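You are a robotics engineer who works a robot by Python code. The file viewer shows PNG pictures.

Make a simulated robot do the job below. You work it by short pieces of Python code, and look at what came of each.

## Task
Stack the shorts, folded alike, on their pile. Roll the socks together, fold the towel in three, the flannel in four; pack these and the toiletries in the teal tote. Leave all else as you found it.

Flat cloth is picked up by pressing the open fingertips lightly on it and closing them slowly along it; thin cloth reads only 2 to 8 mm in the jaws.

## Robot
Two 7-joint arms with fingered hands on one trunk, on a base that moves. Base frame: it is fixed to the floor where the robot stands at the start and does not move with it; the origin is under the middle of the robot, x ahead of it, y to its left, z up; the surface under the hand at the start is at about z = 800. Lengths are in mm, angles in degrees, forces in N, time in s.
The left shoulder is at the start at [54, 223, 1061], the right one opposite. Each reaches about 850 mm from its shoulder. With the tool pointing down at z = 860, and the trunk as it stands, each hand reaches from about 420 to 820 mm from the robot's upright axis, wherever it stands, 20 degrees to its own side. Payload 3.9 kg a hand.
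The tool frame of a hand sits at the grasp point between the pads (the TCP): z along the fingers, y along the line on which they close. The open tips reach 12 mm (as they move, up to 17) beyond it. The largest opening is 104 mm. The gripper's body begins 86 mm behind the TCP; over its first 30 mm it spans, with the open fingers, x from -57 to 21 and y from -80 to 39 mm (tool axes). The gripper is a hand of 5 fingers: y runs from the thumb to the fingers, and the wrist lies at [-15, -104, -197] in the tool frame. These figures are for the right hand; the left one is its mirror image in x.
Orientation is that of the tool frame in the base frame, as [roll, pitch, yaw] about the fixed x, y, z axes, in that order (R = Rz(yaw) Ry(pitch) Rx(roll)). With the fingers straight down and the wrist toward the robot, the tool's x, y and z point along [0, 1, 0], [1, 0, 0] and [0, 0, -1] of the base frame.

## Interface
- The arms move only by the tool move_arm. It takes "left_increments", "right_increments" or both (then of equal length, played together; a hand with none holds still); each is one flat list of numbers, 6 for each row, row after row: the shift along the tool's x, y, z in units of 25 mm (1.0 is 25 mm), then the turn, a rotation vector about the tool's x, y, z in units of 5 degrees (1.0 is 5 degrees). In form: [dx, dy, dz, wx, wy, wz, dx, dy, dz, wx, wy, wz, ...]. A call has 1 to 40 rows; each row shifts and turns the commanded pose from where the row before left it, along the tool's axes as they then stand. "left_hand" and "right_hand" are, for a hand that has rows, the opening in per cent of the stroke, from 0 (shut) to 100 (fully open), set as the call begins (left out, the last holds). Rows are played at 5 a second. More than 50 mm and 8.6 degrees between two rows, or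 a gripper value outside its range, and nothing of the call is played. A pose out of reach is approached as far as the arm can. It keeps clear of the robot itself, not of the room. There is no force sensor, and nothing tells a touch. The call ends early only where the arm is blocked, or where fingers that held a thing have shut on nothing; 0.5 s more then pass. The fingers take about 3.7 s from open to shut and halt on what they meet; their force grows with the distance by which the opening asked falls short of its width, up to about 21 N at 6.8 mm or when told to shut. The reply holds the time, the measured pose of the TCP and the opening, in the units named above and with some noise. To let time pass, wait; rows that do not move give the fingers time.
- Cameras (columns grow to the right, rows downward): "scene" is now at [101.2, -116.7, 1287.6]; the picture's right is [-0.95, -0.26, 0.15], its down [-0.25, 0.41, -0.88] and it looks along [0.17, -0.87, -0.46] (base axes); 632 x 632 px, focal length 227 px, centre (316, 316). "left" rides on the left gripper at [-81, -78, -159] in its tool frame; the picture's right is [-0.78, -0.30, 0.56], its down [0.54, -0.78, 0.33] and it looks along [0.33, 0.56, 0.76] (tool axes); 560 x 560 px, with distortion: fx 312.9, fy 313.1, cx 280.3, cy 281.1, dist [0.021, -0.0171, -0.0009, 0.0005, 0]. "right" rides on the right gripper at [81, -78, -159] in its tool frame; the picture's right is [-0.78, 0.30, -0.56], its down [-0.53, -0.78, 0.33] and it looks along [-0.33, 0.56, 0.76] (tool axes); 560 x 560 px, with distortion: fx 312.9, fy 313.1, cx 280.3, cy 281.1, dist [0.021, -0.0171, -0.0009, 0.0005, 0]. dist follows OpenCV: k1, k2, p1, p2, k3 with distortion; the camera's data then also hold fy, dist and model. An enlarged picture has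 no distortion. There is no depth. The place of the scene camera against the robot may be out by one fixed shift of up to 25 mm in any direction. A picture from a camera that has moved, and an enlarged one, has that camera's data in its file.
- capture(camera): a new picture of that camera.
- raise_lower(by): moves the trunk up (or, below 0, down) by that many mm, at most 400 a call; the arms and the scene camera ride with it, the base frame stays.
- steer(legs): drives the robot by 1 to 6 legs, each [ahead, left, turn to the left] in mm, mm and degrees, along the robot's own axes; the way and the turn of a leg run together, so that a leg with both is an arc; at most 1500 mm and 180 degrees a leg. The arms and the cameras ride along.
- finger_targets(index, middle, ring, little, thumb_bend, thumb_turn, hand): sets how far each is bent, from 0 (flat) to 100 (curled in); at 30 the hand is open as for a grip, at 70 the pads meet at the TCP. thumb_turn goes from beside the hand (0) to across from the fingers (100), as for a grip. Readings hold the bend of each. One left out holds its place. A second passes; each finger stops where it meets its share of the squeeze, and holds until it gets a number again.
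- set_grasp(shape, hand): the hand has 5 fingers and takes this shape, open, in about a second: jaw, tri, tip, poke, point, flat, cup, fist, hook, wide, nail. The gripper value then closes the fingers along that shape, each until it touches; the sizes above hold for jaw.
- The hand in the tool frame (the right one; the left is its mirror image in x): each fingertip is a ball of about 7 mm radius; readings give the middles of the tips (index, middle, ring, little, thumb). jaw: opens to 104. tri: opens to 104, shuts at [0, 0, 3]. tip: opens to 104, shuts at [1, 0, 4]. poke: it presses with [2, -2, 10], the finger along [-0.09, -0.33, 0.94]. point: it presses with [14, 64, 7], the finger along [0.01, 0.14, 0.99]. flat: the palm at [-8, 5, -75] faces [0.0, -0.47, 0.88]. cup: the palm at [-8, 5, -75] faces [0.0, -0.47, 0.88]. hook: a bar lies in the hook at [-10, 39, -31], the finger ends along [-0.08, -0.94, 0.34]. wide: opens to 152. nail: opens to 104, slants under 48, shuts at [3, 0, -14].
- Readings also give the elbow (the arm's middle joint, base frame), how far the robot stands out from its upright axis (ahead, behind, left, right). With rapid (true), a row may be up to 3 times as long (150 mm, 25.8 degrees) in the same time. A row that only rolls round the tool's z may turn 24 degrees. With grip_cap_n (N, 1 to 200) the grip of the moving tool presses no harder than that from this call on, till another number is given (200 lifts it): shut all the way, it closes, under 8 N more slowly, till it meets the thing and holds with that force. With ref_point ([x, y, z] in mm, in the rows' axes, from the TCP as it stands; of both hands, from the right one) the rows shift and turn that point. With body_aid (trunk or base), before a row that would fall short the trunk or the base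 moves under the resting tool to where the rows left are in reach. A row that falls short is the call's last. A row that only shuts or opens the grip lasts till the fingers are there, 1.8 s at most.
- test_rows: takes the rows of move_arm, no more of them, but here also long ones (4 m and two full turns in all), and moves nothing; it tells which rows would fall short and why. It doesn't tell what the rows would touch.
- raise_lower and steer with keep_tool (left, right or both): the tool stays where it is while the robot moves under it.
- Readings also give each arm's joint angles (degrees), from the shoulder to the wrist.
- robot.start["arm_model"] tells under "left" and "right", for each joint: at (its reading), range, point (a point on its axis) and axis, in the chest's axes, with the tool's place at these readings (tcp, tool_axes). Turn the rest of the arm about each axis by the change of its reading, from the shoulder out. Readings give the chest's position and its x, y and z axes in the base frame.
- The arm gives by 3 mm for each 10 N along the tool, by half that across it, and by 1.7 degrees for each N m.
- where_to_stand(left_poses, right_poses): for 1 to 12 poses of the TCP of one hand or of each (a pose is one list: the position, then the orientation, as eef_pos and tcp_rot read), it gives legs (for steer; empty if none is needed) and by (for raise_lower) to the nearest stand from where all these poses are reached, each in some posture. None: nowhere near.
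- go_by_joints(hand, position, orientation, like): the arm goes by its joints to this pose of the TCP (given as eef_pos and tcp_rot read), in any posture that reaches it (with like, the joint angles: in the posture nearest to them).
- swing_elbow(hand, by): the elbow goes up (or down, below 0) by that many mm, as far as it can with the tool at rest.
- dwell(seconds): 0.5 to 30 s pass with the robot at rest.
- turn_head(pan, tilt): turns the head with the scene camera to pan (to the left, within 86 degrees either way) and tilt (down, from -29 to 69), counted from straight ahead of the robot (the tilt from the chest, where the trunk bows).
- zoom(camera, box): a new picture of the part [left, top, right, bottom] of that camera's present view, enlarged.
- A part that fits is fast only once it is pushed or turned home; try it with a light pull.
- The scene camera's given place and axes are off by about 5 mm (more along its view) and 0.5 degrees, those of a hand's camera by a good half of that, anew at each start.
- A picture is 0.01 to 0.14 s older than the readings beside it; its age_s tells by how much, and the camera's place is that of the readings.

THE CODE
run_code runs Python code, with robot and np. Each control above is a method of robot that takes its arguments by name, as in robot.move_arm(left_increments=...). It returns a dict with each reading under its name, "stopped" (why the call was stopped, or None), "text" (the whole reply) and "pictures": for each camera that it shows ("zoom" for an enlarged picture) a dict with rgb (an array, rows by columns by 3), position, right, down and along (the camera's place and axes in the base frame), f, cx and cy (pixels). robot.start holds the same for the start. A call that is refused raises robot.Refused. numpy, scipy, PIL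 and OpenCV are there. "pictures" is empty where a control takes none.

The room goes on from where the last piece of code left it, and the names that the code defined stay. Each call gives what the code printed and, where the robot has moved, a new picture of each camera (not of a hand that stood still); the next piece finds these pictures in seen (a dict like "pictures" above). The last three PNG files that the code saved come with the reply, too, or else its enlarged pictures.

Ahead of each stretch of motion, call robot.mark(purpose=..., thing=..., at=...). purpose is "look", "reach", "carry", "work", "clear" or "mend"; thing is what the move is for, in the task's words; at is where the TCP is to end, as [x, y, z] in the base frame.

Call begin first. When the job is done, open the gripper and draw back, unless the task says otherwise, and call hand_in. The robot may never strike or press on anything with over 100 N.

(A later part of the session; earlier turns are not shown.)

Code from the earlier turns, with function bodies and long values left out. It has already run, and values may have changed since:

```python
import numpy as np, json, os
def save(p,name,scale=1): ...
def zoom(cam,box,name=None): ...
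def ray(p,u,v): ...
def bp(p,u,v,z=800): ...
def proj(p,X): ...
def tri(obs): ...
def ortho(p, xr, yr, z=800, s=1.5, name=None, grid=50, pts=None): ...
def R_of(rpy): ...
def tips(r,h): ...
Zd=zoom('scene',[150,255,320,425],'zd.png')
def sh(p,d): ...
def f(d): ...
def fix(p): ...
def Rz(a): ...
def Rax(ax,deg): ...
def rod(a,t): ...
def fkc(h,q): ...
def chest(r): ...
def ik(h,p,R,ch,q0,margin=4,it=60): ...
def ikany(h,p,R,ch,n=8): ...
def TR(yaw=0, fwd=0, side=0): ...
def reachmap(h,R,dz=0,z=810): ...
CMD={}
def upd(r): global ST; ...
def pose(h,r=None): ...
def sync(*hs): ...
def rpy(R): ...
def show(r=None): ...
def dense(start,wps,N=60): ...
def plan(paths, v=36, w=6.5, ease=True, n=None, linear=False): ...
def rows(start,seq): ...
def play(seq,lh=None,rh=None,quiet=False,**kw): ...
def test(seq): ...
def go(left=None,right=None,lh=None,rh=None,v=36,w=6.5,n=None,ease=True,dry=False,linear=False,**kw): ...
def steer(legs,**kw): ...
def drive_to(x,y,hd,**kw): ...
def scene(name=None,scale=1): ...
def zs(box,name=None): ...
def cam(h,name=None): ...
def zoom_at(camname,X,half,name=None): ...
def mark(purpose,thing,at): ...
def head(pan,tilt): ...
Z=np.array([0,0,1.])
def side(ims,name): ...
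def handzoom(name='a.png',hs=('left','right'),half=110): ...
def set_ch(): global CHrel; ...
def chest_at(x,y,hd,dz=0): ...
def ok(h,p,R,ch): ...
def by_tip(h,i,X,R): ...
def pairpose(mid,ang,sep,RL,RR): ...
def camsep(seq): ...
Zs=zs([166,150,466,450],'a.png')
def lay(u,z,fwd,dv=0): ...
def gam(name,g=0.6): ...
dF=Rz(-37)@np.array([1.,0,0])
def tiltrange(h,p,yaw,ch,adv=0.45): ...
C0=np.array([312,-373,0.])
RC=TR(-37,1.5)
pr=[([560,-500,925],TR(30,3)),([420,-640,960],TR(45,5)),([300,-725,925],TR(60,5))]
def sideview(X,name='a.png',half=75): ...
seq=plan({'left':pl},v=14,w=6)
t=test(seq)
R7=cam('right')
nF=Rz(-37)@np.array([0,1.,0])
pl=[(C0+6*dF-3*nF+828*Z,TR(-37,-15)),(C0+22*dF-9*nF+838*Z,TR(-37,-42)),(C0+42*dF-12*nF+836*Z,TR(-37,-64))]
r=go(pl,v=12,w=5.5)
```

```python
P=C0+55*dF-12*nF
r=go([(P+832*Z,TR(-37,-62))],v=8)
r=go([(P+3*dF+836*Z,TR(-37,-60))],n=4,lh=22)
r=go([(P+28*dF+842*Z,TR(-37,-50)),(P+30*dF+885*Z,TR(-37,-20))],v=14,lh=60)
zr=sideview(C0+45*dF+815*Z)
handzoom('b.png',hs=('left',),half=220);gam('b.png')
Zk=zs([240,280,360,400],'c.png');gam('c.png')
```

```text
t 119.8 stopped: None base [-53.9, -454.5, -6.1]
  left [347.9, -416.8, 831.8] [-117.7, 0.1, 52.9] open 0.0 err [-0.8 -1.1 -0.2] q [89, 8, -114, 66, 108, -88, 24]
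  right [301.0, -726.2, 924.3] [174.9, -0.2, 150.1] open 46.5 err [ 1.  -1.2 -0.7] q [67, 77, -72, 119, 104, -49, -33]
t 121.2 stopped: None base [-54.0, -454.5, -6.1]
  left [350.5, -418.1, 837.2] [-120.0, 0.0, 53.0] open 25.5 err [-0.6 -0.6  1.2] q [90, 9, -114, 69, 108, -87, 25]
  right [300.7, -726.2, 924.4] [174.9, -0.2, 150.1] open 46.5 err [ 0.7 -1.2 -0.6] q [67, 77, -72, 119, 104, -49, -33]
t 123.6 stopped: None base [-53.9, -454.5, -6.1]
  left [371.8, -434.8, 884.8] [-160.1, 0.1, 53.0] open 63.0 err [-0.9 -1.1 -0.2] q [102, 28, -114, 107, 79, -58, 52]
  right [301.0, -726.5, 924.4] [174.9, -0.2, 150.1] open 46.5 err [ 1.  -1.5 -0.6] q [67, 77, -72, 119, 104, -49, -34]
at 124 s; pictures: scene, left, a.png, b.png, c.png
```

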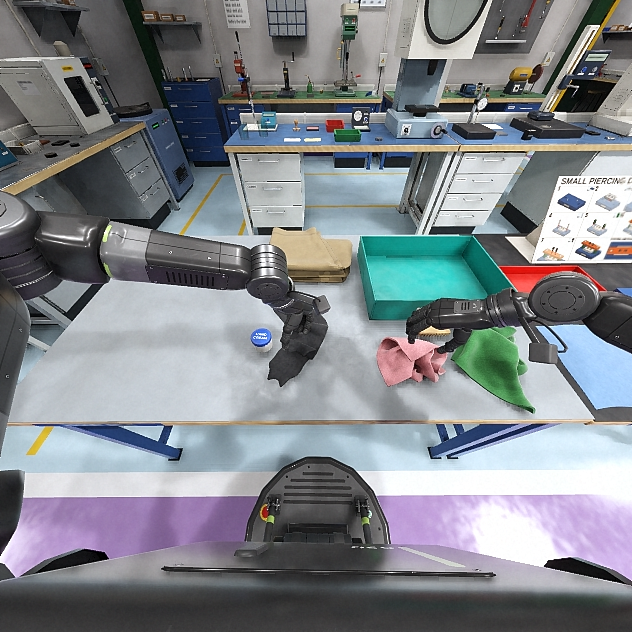

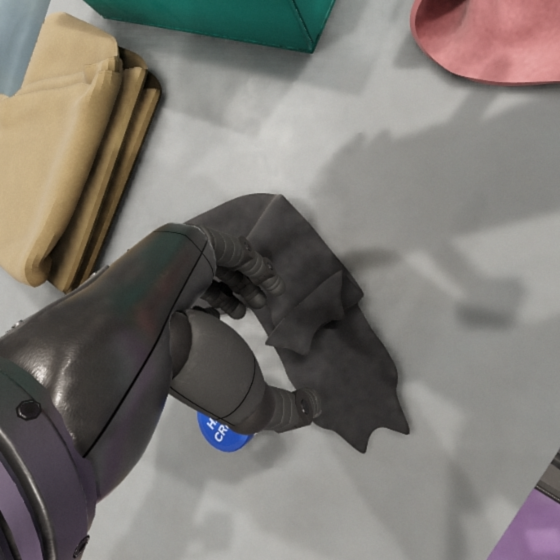

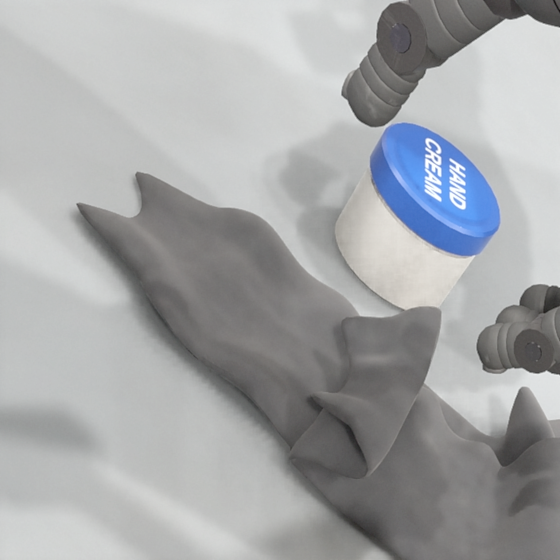

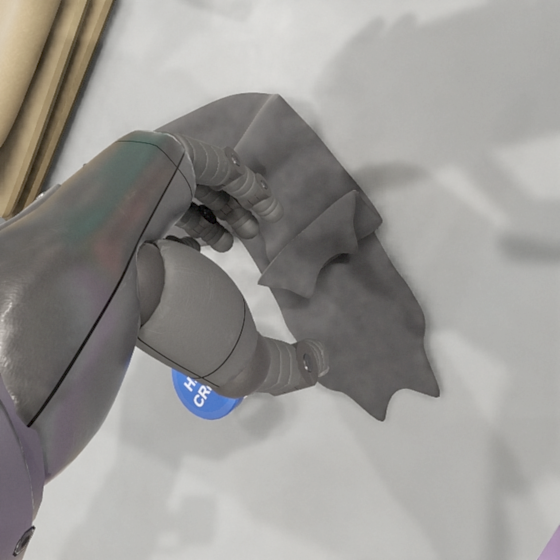

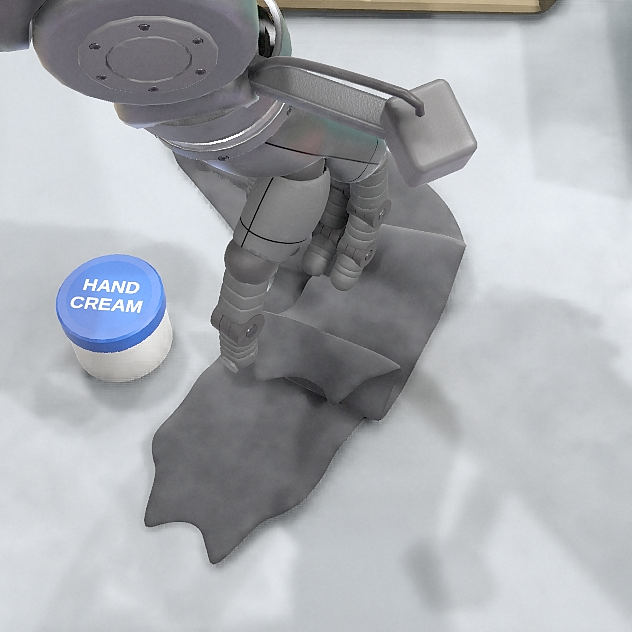

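```python
L8=cam('left');zr2=zoom_at('right',[430,-430,810],130,'a.png');gam('a.png')
side([ortho(Zk,(230,560),(-560,-280),z=804,s=2.2),ortho(L8,(230,560),(-560,-280),z=804,s=2.2)],'b.png');gam('b.png')
print('toe tips',bp(Zk,147,524,803).round(),bp(Zk,214,562,803).round(),'notch',bp(Zk,188,523,803).round())
print('upper toe tips',tri([(Zk,257,378),(zr,343,318)]),tri([(Zk,335,402),(zr,310,398)]))
print('pleat',tri([(Zk,265,312),(zr,440,308)]),tri([(Zk,402,366),(zr,370,475)]))
```

```text
toe tips [ 311. -358.  803.] [ 289. -390.  803.] notch [ 309. -378.  803.]
upper toe tips (array([ 370.1, -414.6,  822.6]), array([3.1, 3.1])) (array([ 356. , -452.5,  815.8]), array([3.2, 3.2]))
pleat (array([ 394.3, -421.5,  846.5]), array([2.1, 2.1])) (array([ 369.5, -487.5,  823.4]), array([2.4, 2.4]))
at 124 s; pictures: a.png, b.png
```

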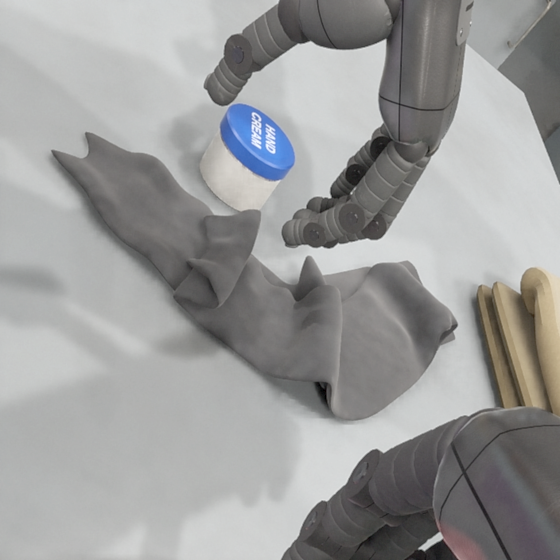

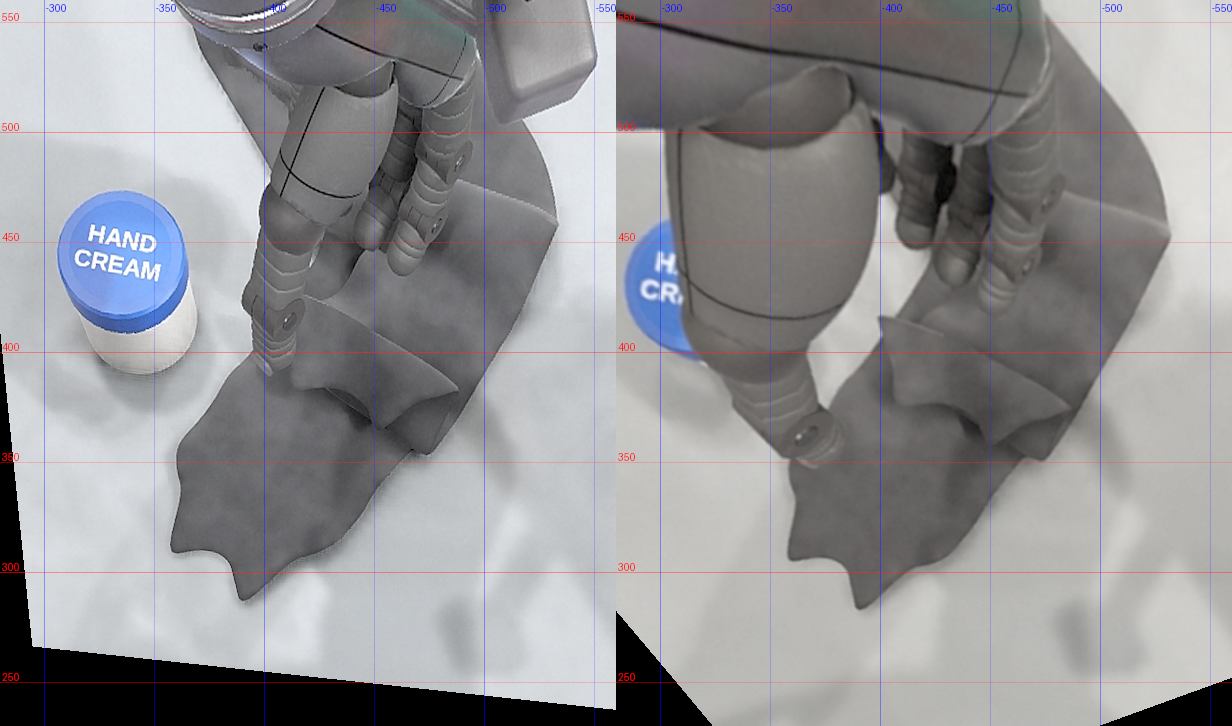

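```python
notch=np.array([308,-379,0.])
C1=notch+27*dF;RC=TR(-37,0.5)
mark('mend','socks',C1+812*Z)
r=go([(C1+[8,-6,862],TR(-37,-5)),(C1+838*Z,RC),(C1+811*Z,RC)],v=18,lh=26)
print(tips(r,'left').round(1))
r=go([(C1+811.5*Z,RC)],n=6,lh=0)
print(r['left_fingertips'],r['left_bend'])
r=go([(C1-42*dF+820*Z,RC)],v=12)
zr=zoom_at('right',[380,-410,810],110,'a.png');gam('a.png')
handzoom('b.png',hs=('left',),half=220);gam('b.png')
Zk=zs([240,280,360,400],'c.png');gam('c.png')
```

```text
t 125.6 stopped: None base [-54.0, -454.5, -6.1]
  left [328.8, -395.9, 813.5] [179.5, 0.1, 53.1] open 26.2 err [-0.8 -0.7  2.5] q [87, 44, -118, 127, 26, -53, 79]
  right [300.0, -726.0, 924.8] [174.9, -0.2, 150.1] open 46.5 err [ 0.  -1.  -0.2] q [67, 77, -72, 119, 104, -49, -34]
[[ 340.7 -412.2  810. ]
 [ 352.7 -400.6  809.9]
 [ 362.  -385.8  813.5]
 [ 373.7 -375.8  825.3]
 [ 311.8 -383.3  810.5]]
t 129.0 stopped: None base [-54.0, -454.5, -6.1]
  left [328.5, -396.6, 813.5] [179.4, 0.2, 53.0] open 0.0 err [-1.1 -1.4  2. ] q [87, 44, -118, 127, 25, -53, 79]
  right [300.1, -726.1, 924.7] [174.9, -0.2, 150.1] open 46.5 err [ 0.1 -1.1 -0.3] q [67, 77, -72, 119, 104, -49, -34]
[[-5.2, 3.9, 4.1], [12.3, 1.1, 3.9], [26.8, -1.5, -0.1], [43.4, 1.6, -12.2], [0.6, -7.3, 2.7]] [70.0, 71.0, 72.0, 72.0, 70.0, 100.0]
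t 131.4 stopped: None base [-54.0, -454.5, -6.1]
  left [295.6, -371.0, 819.4] [179.6, 0.2, 53.1] open 0.0 err [-0.4 -1.  -0.6] q [87, 50, -121, 134, 22, -55, 80]
  right [300.5, -725.9, 924.6] [174.9, -0.2, 150.1] open 46.5 err [ 0.5 -0.9 -0.4] q [67, 77, -72, 119, 104, -50, -34]
at 131 s; pictures: scene, left, a.png, b.png, c.png
```

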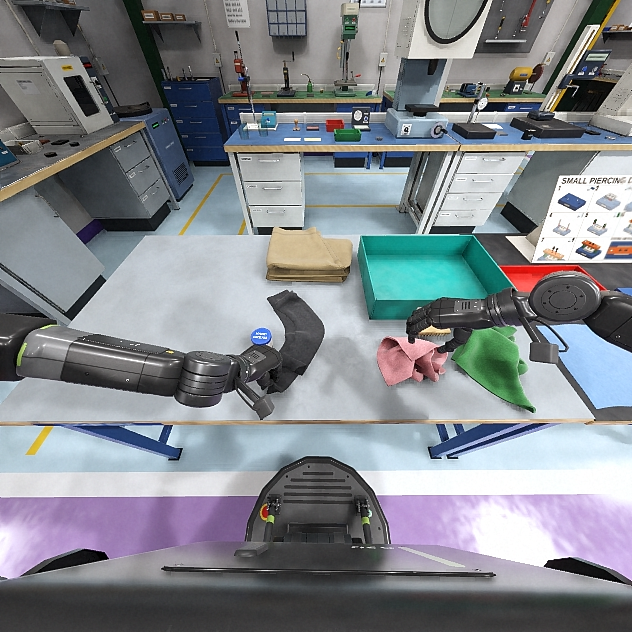

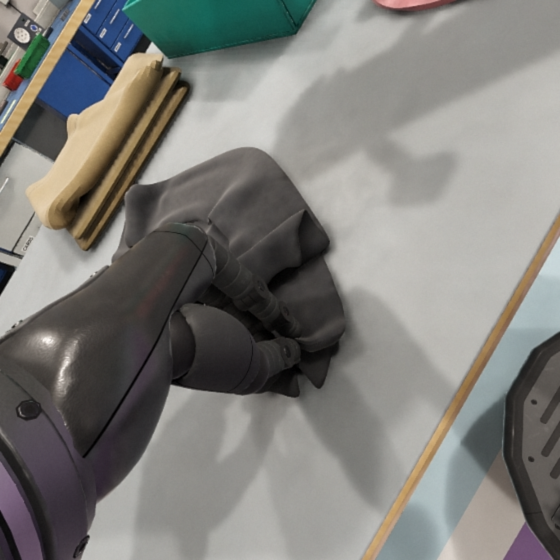

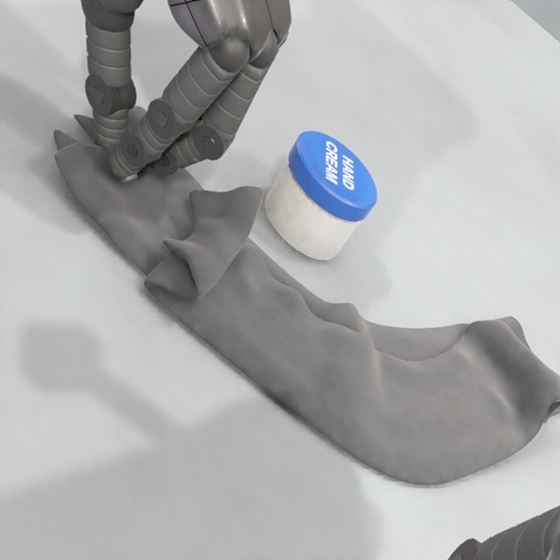

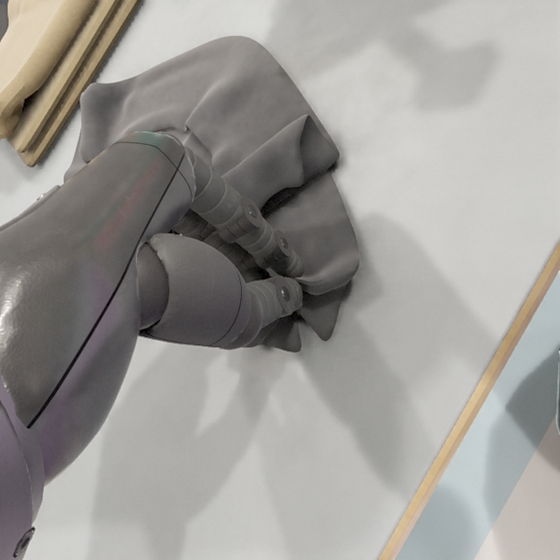

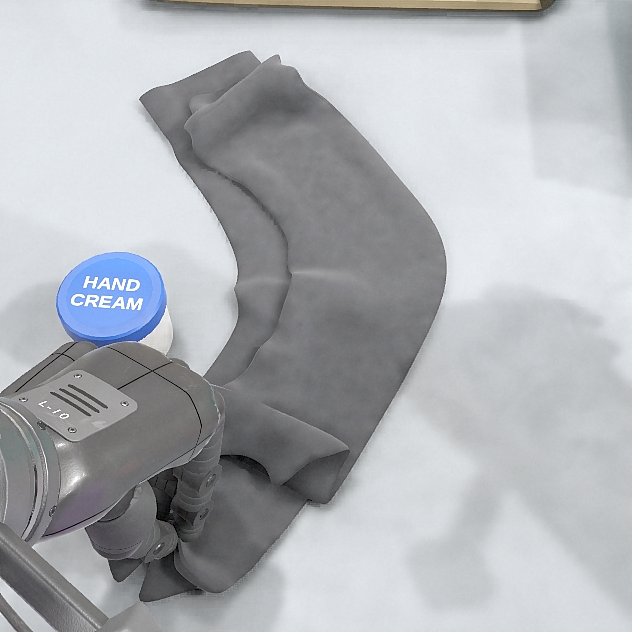

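```python
T0=CMD['left'][0].copy();T0[2]=0
for n,(u,v,z) in dict(rear=(325,503,805),tip=(272,483,818),apexR=(350,450,825),heel=(446,260,805),inner=(238,290,803),cuffL=(139,98,803),cuffR=(250,51,803)).items():
    X=bp(Zk,u,v,z);print(n,X.round(),round((X-T0)@dF),round((X-T0)@nF))
mark('work','socks',T0+88*dF+850*Z)
pl=[(T0+14*dF+843*Z,TR(-37,-10)),(T0+48*dF-3*nF+862*Z,TR(-37,-30)),(T0+88*dF-5*nF+850*Z,TR(-37,-50))]
r=go(pl,v=13,w=5.5)
zr=zoom_at('right',[360,-410,820],80,'a.png');gam('a.png')
handzoom('b.png',hs=('left',),half=200);gam('b.png')
```

```text
rear [ 310. -443.  805.] 56 -50
tip [ 317. -419.  818.] 47 -27
apexR [ 327. -457.  825.] 77 -51
heel [ 447. -520.  805.] 211 -29
inner [ 441. -404.  803.] 136 60
cuffL [ 594. -346.  803.] 223 199
cuffR [ 629. -416.  803.] 293 163
t 134.9 stopped: None base [-53.9, -454.5, -6.1]
  left [363.7, -427.0, 849.1] [-129.9, -0.1, 53.1] open 0.0 err [ 0.4 -0.1 -0.9] q [95, 12, -115, 77, 105, -78, 30]
  right [301.0, -726.2, 924.3] [174.9, -0.2, 150.1] open 46.5 err [ 1.  -1.2 -0.7] q [67, 77, -72, 119, 104, -50, -33]
at 135 s; pictures: scene, left, a.png, b.png
```

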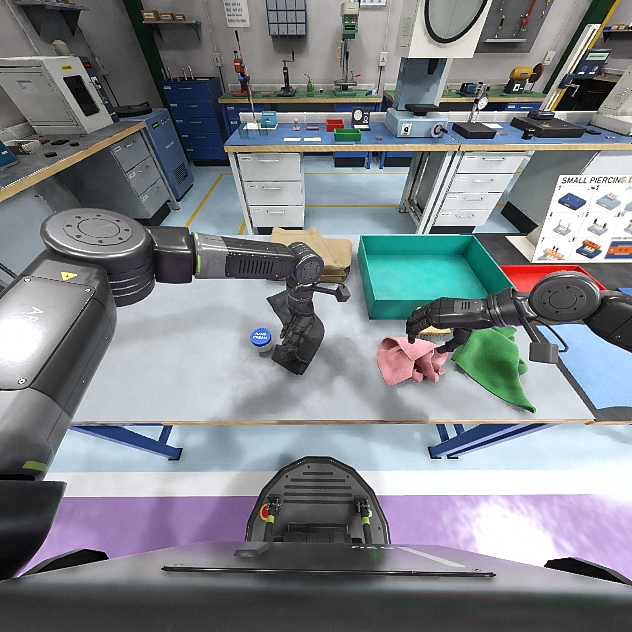

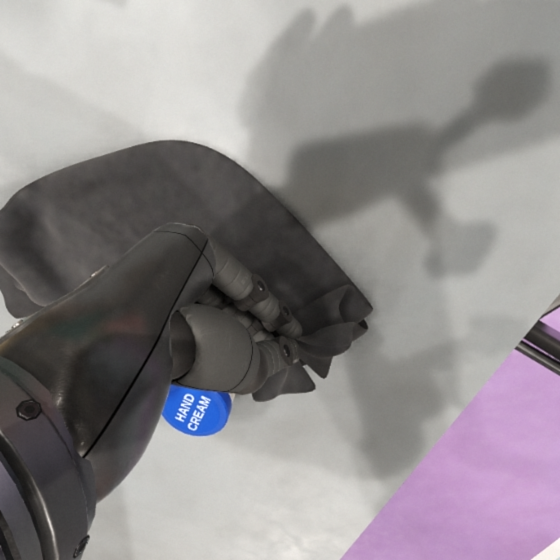

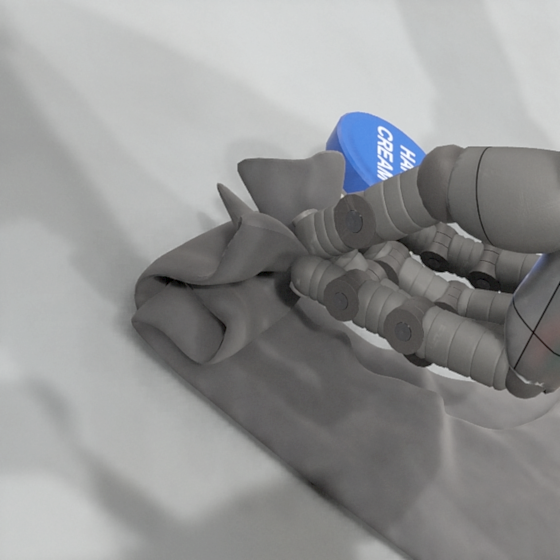

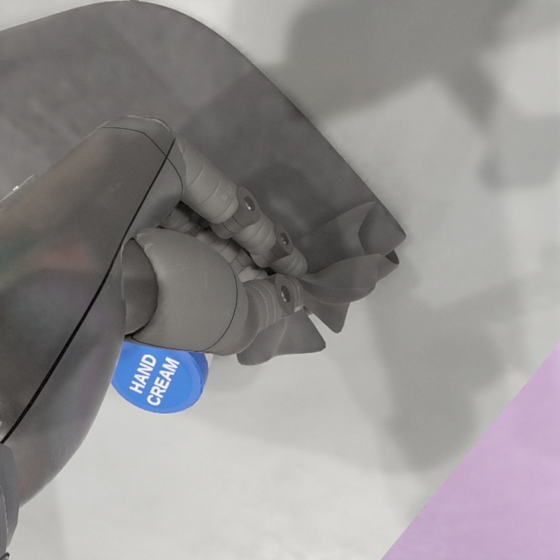

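```python
P=T0+112*dF-5*nF
r=go([(P+838*Z,TR(-37,-52))],v=8)
r=go([(P+4*dF+839*Z,TR(-37,-50)),(P+26*dF+836*Z,TR(-37,-35))],n=8,lh=18)
zr=zoom_at('right',[365,-420,820],80,'a.png');gam('a.png')
handzoom('b.png',hs=('left',),half=200);gam('b.png')
Zk=zs([240,280,360,400],'c.png');gam('c.png')
```

```text
t 136.2 stopped: None base [-53.9, -454.5, -6.1]
  left [383.1, -441.7, 837.3] [-128.0, 0.2, 53.1] open 0.0 err [ 0.6 -0.3 -0.7] q [92, 7, -114, 66, 106, -81, 24]
  right [301.0, -726.2, 924.4] [174.9, -0.2, 150.1] open 46.5 err [ 1.  -1.2 -0.6] q [67, 77, -72, 119, 104, -50, -33]
t 138.2 stopped: None base [-53.9, -454.5, -6.1]
  left [403.1, -457.7, 834.8] [-145.1, 0.1, 53.0] open 19.9 err [-0.1 -0.7 -1.2] q [95, 14, -115, 79, 96, -65, 33]
  right [301.0, -726.2, 924.3] [174.9, -0.2, 150.1] open 46.5 err [ 1.  -1.2 -0.7] q [67, 77, -72, 119, 104, -49, -33]
at 138 s; pictures: scene, left, a.png, b.png, c.png
```

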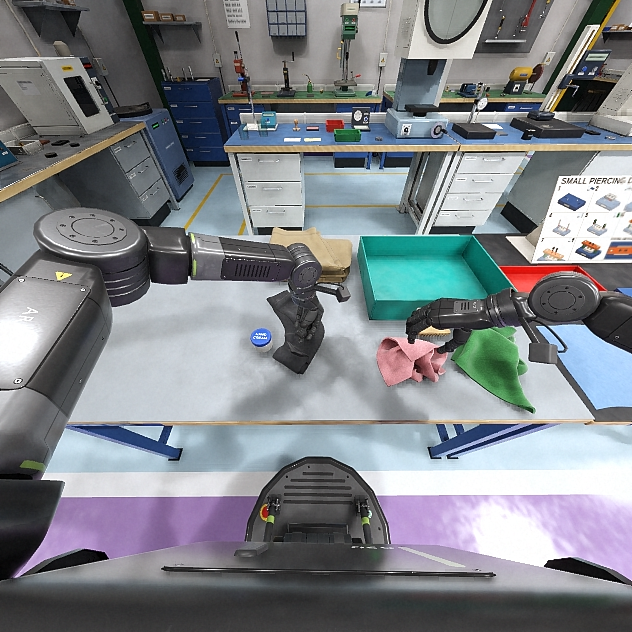

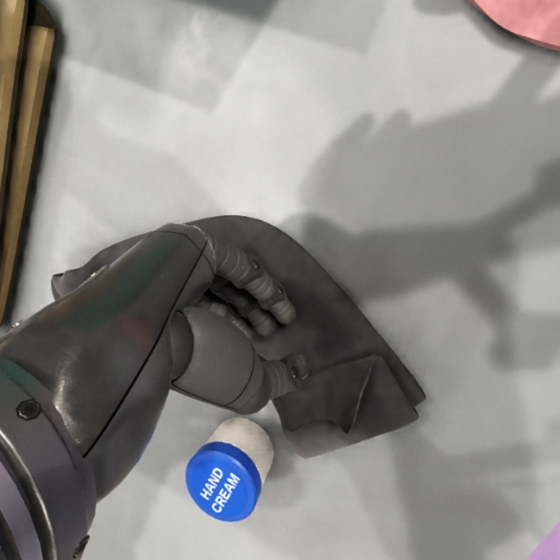

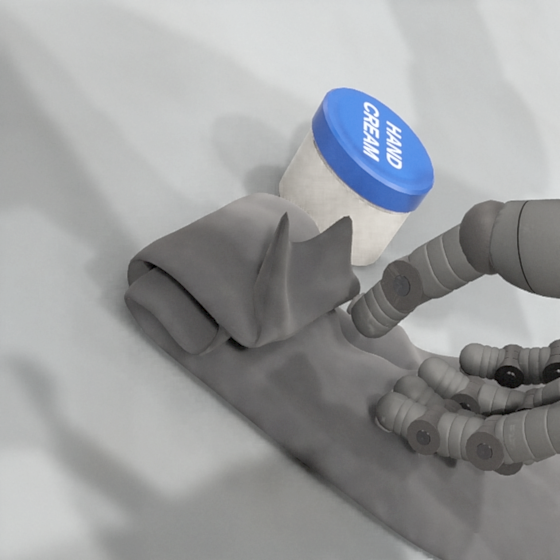

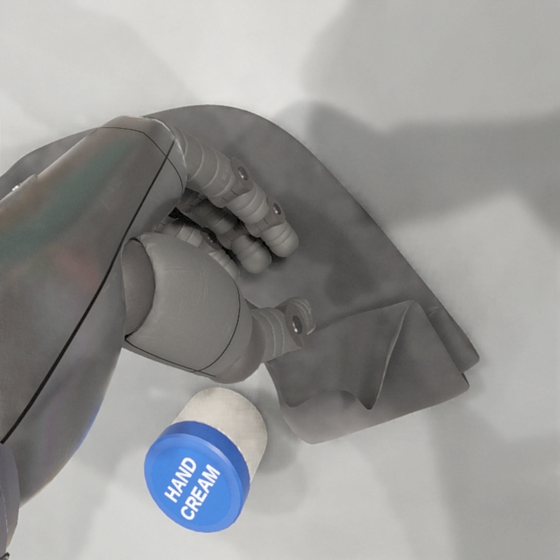

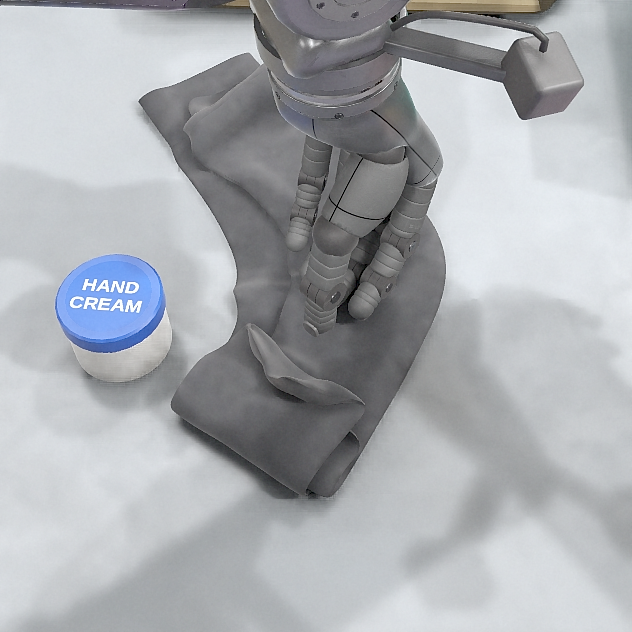

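```python
L9=cam('left')
a=tri([(Zk,171,402),(L9,301,457)]);b=tri([(Zk,308,492),(L9,417,416)])
print(a,b,'lip',tri([(Zk,364,404),(L9,376,355),(zr,250,347)]),tri([(Zk,247,325),(zr,349,217)]))
for u,v in((171,402),(240,450),(308,492),(330,497)):
    X=bp(Zk,u,v,814);print(X.round(),round((X-T0)@dF),round((X-T0)@nF))
```

```text
(array([ 368.3, -371.2,  816.6]), array([0.1, 0.1])) (array([ 312.4, -436.7,  816.9]), array([0., 0.])) lip (array([ 348.2, -466.6,  825.2]), array([3.1, 1.1, 3.9])) (array([ 380.9, -413.1,  853.5]), array([3.8, 3.8]))
[ 370. -371.  814.] 59 44
[ 339. -405.  814.] 56 -2
[ 314. -437.  814.] 54 -42
[ 310. -447.  814.] 57 -53
at 138 s; pictures: none, as the robot has not moved
```

```python
class Fr:
    def __init__(s,o,yaw): s.o=np.array([o[0],o[1],0.]);s.yaw=yaw;s.d=Rz(yaw)@np.array([1.,0,0]);s.n=Rz(yaw)@np.array([0,1.,0])
    def __call__(s,a,z,t,l=0,dy=0): return (s.o+a*s.d+l*s.n+z*Z,TR(s.yaw+dy,t))
F=Fr((337,-409),-39)
mark('reach','socks',F(18,822,25)[0])
pl=[F(80,868,-25),F(30,885,0),F(-4,852,22),F(8,830,25),F(18,824,25)]
seq=plan({'left':pl},v=16)
t=test(seq)
if 'every row' in t['text']:
    r=play(seq,lh=43)
    print(tips(r,'left').round(1))
    zr=zoom_at('right',[355,-420,820],70,'a.png');gam('a.png')
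    handzoom('b.png',hs=('left',),half=160);gam('b.png')
```

```text
TEST 14 every row is in reach
left fingertips at the last pose, as now bent (base frame): [[360.0, -436.0, 827.0], [371.0, -423.0, 827.0], [380.0, -409.0, 831.0], [387.0, -395.0, 842.0], [339.0, -412.0, 813.0]]
t 141.3 stopped: None base [-53.9, -454.5, -6.1]
  left [350.0, -420.8, 824.9] [155.3, 0.0, 50.9] open 44.4 err [-1.  -0.5  0.9] q [72, 49, -114, 127, -17, -50, 95]
  right [300.2, -725.8, 924.9] [174.9, -0.2, 150.1] open 46.5 err [ 0.2 -0.8 -0.1] q [67, 77, -72, 119, 104, -49, -34]
[[ 368.1 -442.8  833.6]
 [ 380.2 -430.1  834. ]
 [ 389.2 -416.   836.4]
 [ 395.4 -402.8  849.2]
 [ 330.  -404.7  809. ]]
at 141 s; pictures: scene, left, a.png, b.png
```

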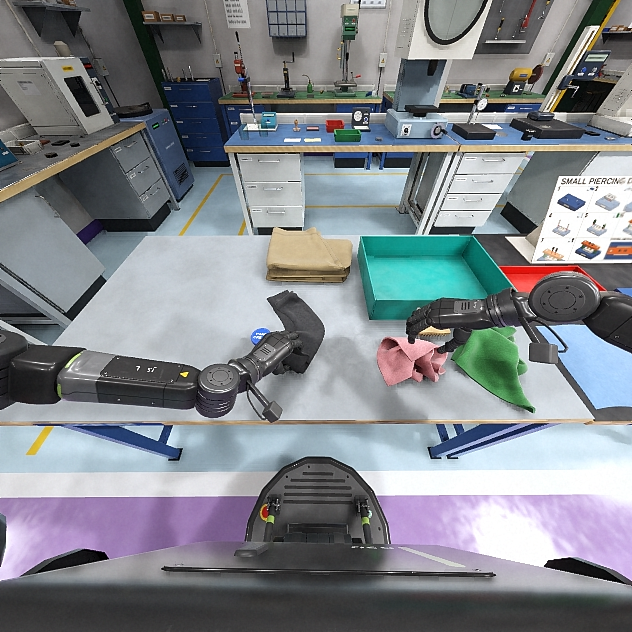

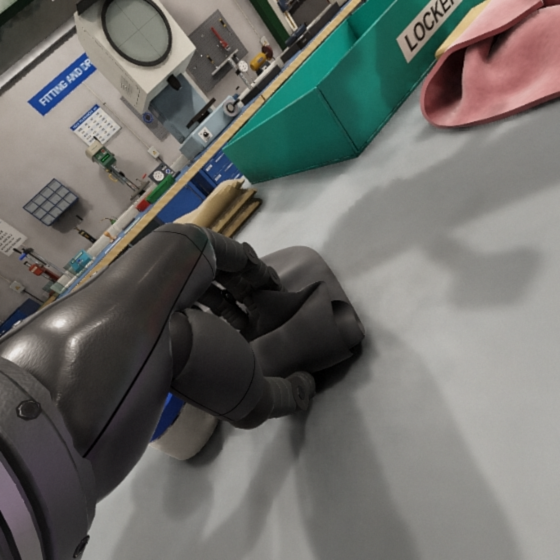

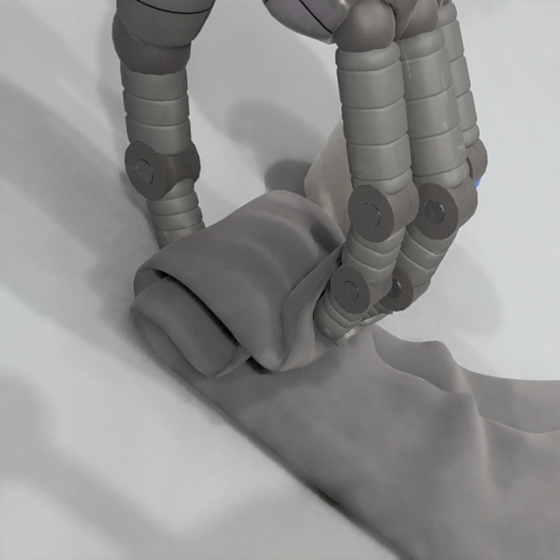

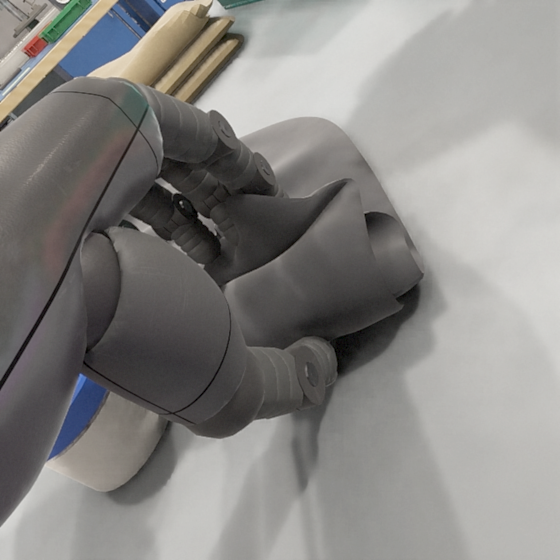

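```python
r=go([F(19,821,18),F(24,819.5,12)],n=6,lh=11)
print(r['left_fingertips'],r['left_bend'])
mark('work','socks',F(80,840,-60)[0])
pl=[F(32,833,-8),F(54,845,-35,0,4),F(80,840,-60,3,8)]
r=go(pl,v=12,w=5.5)
zr=zoom_at('right',[375,-430,825],70,'a.png');gam('a.png')
handzoom('b.png',hs=('left',),half=160);gam('b.png')
```

```text
t 143.0 stopped: None base [-53.9, -454.5, -6.1]
  left [355.7, -424.4, 819.8] [168.0, -0.1, 50.8] open 10.1 err [ 0.  -0.3  0.3] q [83, 43, -118, 124, 8, -49, 87]
  right [300.5, -726.0, 924.5] [174.9, -0.2, 150.1] open 46.5 err [ 0.5 -1.  -0.5] q [67, 77, -72, 119, 104, -49, -34]
[[-5.8, 10.1, 3.6], [10.0, 10.4, 2.6], [28.7, 5.8, 1.6], [41.7, 7.1, -13.2], [-0.2, -11.9, 1.9]] [68.0, 68.0, 70.0, 71.0, 65.0, 100.0]
t 146.7 stopped: None base [-53.9, -454.5, -6.1]
  left [400.8, -458.0, 839.8] [-119.7, -0.2, 58.8] open 4.2 err [-0.3 -1.  -0.2] q [87, -4, -116, 41, 113, -92, 17]
  right [301.0, -726.3, 924.3] [174.9, -0.2, 150.1] open 46.5 err [ 1.  -1.3 -0.7] q [67, 77, -72, 119, 103, -49, -33]
at 147 s; pictures: scene, left, a.png, b.png
```

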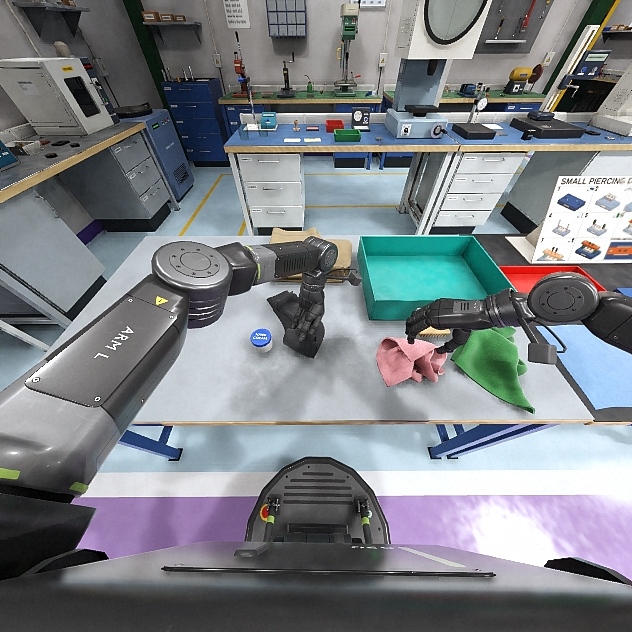

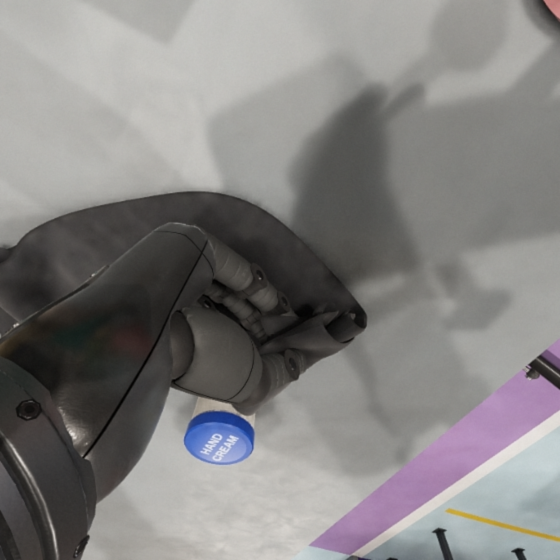

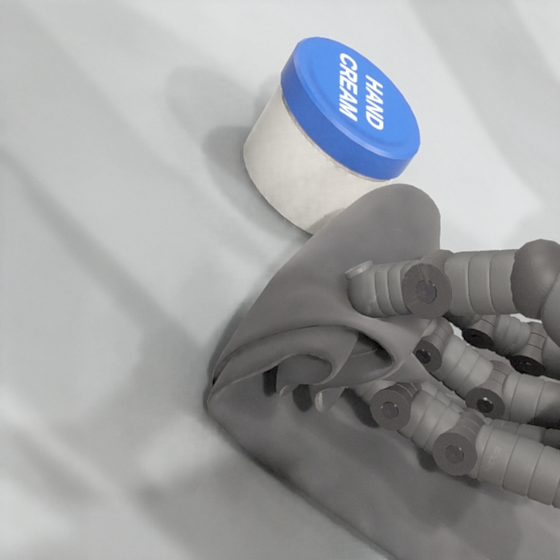

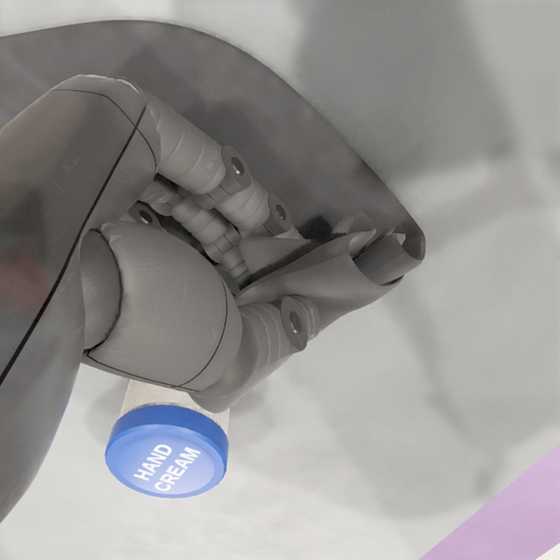

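```python
r=go([F(89,837,-54,4,8)],v=8)
r=go([F(92,838,-52,4,8),F(116,836,-36,7,8)],n=8,lh=22)
zr=zoom_at('right',[390,-440,820],70,'a.png');gam('a.png')
handzoom('b.png',hs=('left',),half=200);gam('b.png')
Zk=zs([240,270,360,390],'c.png');gam('c.png')
```

```text
t 148.0 stopped: None base [-53.9, -454.5, -6.1]
  left [408.7, -462.8, 836.9] [-125.9, 0.1, 59.2] open 4.2 err [ 0.  -0.9 -0.1] q [88, 0, -112, 49, 108, -86, 21]
  right [301.0, -726.2, 924.3] [174.9, -0.2, 150.1] open 46.5 err [ 1.  -1.2 -0.7] q [67, 77, -72, 119, 103, -49, -33]
t 149.8 stopped: None base [-53.9, -454.5, -6.1]
  left [432.3, -477.4, 835.3] [-143.9, 0.2, 59.1] open 20.3 err [ 0.7 -0.8 -0.7] q [92, 9, -111, 67, 98, -69, 32]
  right [301.0, -726.0, 924.4] [174.9, -0.2, 150.1] open 46.5 err [ 1.  -1.  -0.6] q [67, 77, -72, 119, 104, -49, -33]
at 150 s; pictures: scene, left, a.png, b.png, c.png
```

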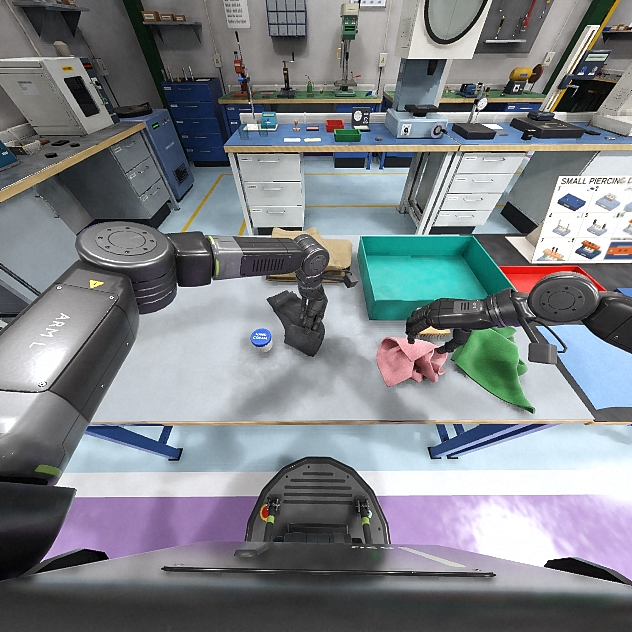

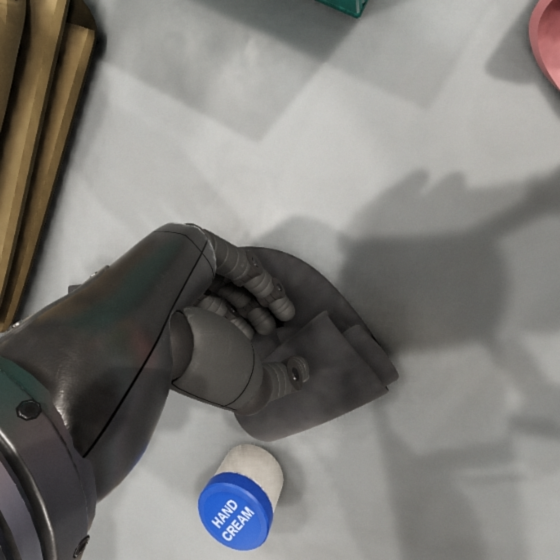

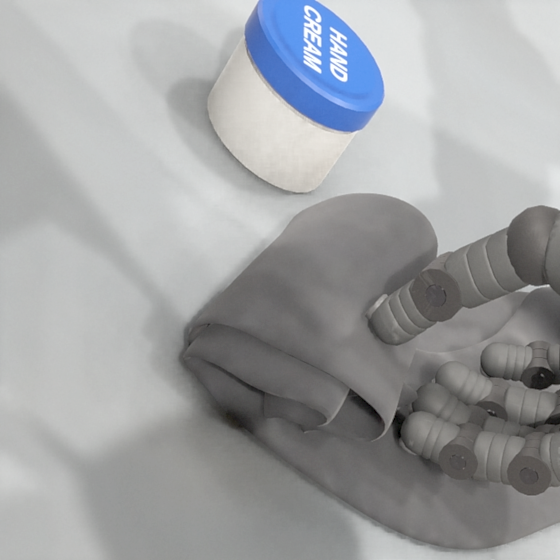

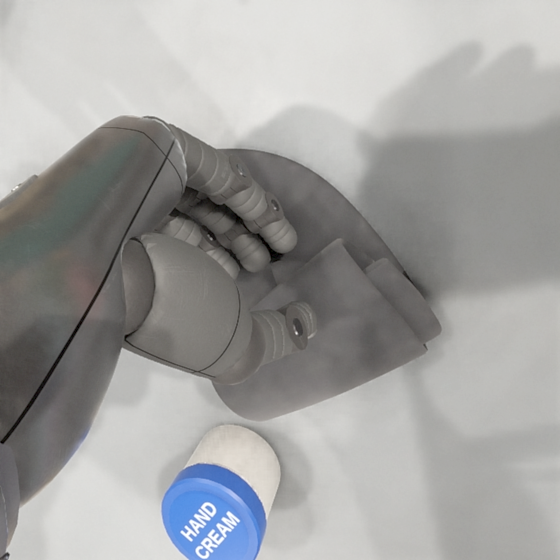

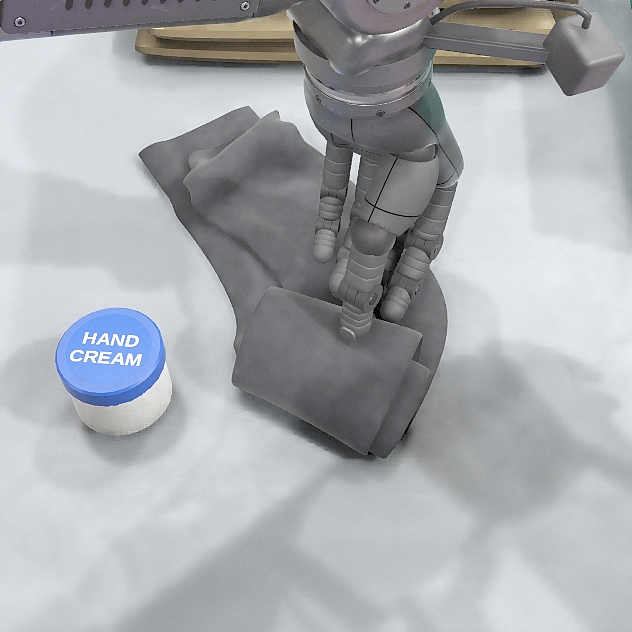

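```python
L9=cam('left')
print('rearL',bp(Zk,233,384,812).round(),'rearR',tri([(Zk,368,454),(L9,388,391),(zr,200,324)]),'frontL',bp(Zk,270,288,828).round(),'frontR',tri([(Zk,421,334),(L9,327,310),(zr,385,432)]))
print('inner',bp(Zk,237,325,803).round(),'heel',bp(Zk,446,315,804).round(),'cuff',bp(Zk,139,153,803).round(),bp(Zk,250,106,803).round())
ortho(Zk,(300,700),(-560,-280),z=810,s=2.4,name='a.png',grid=20);gam('a.png')
```

```text
rearL [ 410. -402.  812.] rearR (array([ 359. , -469.1,  814.8]), array([0.5, 1.2, 1.6])) frontL [ 459. -425.  828.] frontR (array([ 416.5, -503.6,  829.4]), array([2.3, 1.7, 2.6]))
inner [ 455. -405.  803.] heel [ 448. -521.  804.] cuff [ 594. -346.  803.] [ 629. -417.  803.]
at 150 s; pictures: a.png
```

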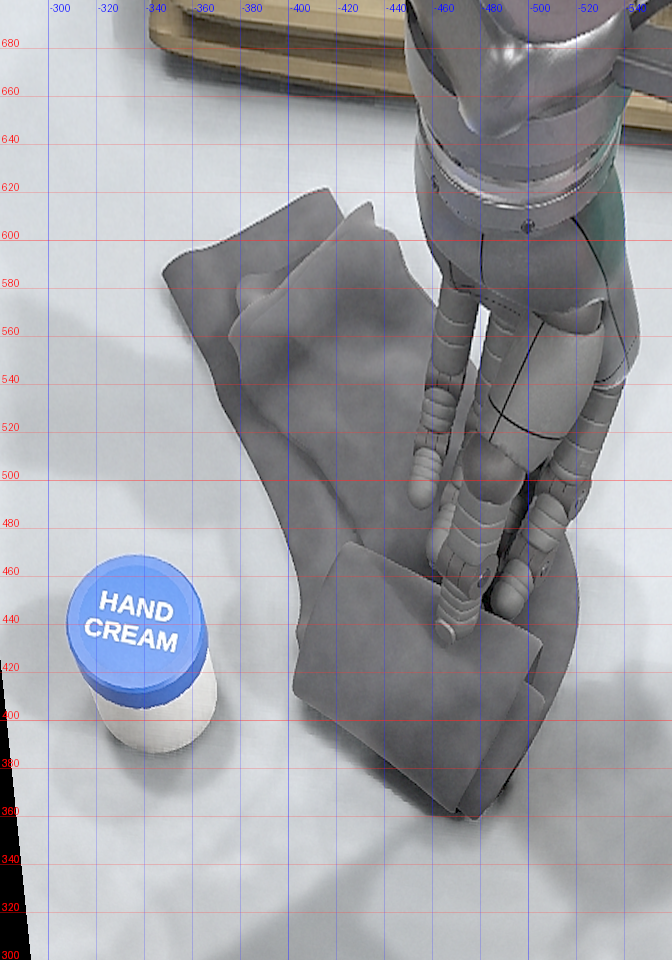

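```python
F=Fr((383,-440),-34)
mark('reach','socks',F(22,822,22)[0])
pl=[F(55,862,-22),F(25,868,5),F(16,845,22),F(19,824,22)]
fl=[([388,-456,838],TR(-25,10)),([366,-480,848],TR(-8,-5)),([400,-480,860],TR(8,-30)),([443,-466,843],TR(18,-54))]
seq=plan({'left':pl+fl},v=30,w=8)
t=test(seq)
if 'every row' in t['text']:
    r=go(pl,v=16,lh=50)
    print(tips(r,'left').round(1))
    zr=zoom_at('right',[400,-450,820],70,'a.png');gam('a.png')
    handzoom('b.png',hs=('left',),half=160);gam('b.png')
```

```text
TEST 22 every row is in reach
left fingertips at the last pose, as now bent (base frame): [[452.0, -470.0, 825.0], [446.0, -454.0, 826.0], [445.0, -437.0, 827.0], [450.0, -419.0, 833.0], [429.0, -471.0, 857.0]]
t 152.8 stopped: None base [-54.0, -454.5, -6.1]
  left [398.0, -451.2, 825.5] [158.0, 0.0, 56.1] open 49.0 err [-0.8 -0.6  1.5] q [76, 40, -112, 118, -4, -53, 94]
  right [300.1, -725.9, 924.7] [174.9, -0.2, 150.1] open 46.5 err [ 0.1 -0.9 -0.3] q [67, 77, -72, 119, 104, -49, -34]
[[ 421.2 -474.   833.9]
 [ 430.9 -458.5  833.6]
 [ 439.1 -444.4  836.7]
 [ 445.8 -431.7  850.1]
 [ 373.4 -433.   810. ]]
at 154 s; pictures: scene, left, a.png, b.png
```

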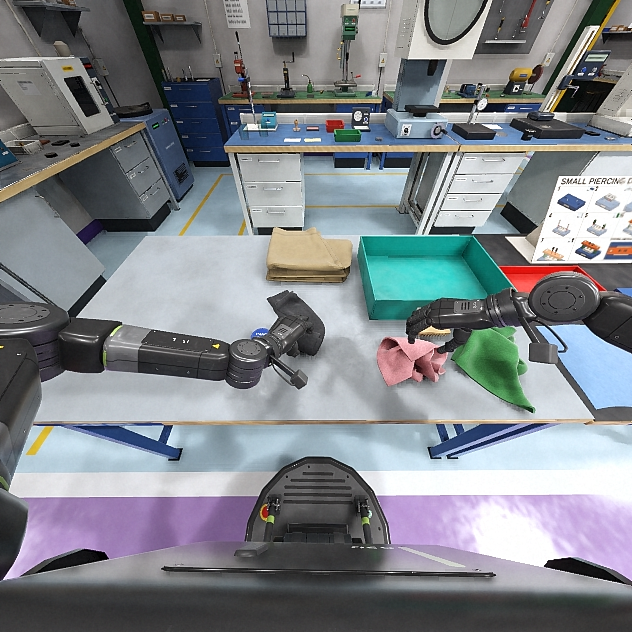

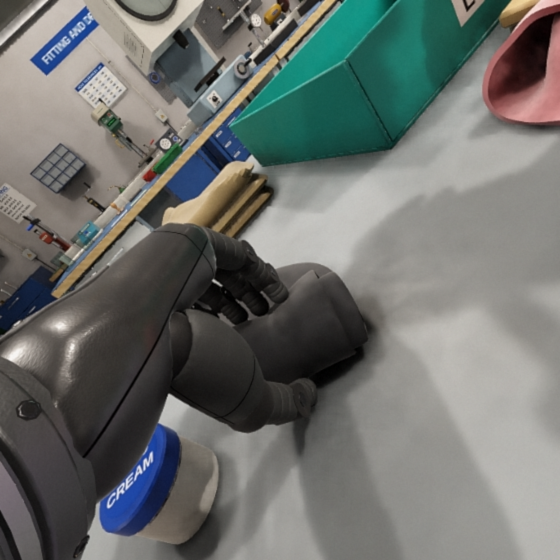

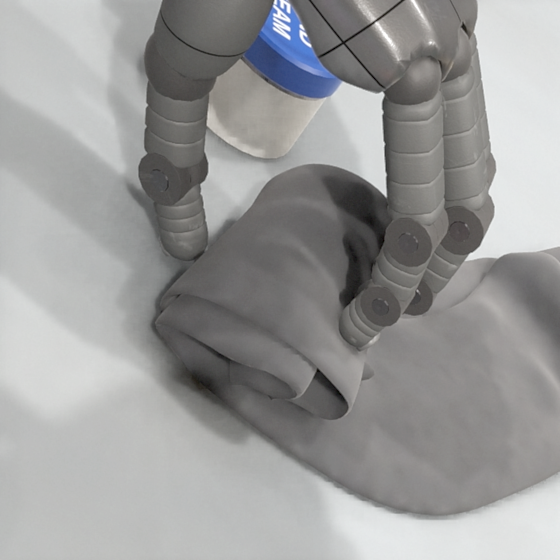

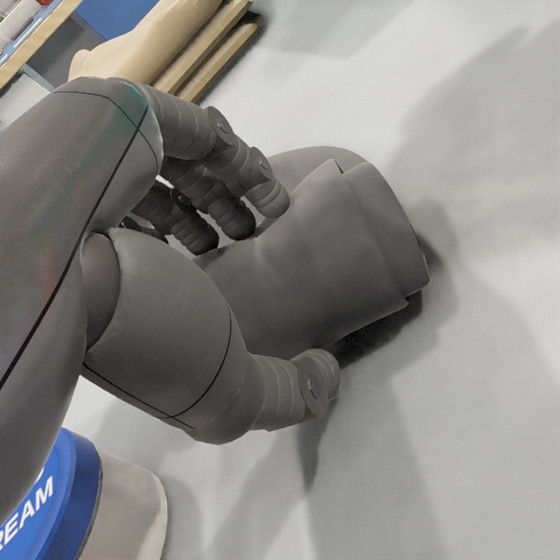

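```python
r=go([F(20,821,17),F(23,819.5,14)],n=7,lh=8)
print(r['left_fingertips'],r['left_bend'])
mark('work','socks',fl[-1][0])
r=go(fl,v=13,w=5.5)
zr=zoom_at('right',[430,-460,825],70,'a.png');gam('a.png')
handzoom('b.png',hs=('left',),half=200);gam('b.png')
Zk=zs([240,270,360,390],'c.png');gam('c.png')
```

```text
t 155.9 stopped: None base [-54.0, -454.5, -6.1]
  left [402.0, -453.5, 820.3] [166.0, 0.0, 56.0] open 7.7 err [-0.1 -0.6  0.8] q [82, 36, -113, 116, 10, -51, 89]
  right [300.5, -726.0, 924.5] [174.9, -0.2, 150.1] open 46.5 err [ 0.5 -1.  -0.5] q [67, 77, -72, 119, 104, -49, -34]
[[-7.1, 8.8, 4.1], [11.7, 8.0, 3.9], [28.4, 5.1, 0.6], [43.2, 6.2, -11.6], [-0.3, -15.4, 3.2]] [68.0, 68.0, 71.0, 71.0, 64.0, 100.0]
t 160.3 stopped: None base [-53.9, -454.5, -6.1]
  left [443.3, -467.1, 842.2] [-125.9, -0.1, 108.1] open 3.5 err [ 0.3 -1.1 -0.8] q [78, 11, -86, 51, 94, -90, 63]
  right [300.9, -726.3, 924.4] [174.9, -0.2, 150.1] open 46.5 err [ 0.9 -1.3 -0.6] q [67, 77, -72, 119, 104, -49, -33]
at 160 s; pictures: scene, left, a.png, b.png, c.png
```

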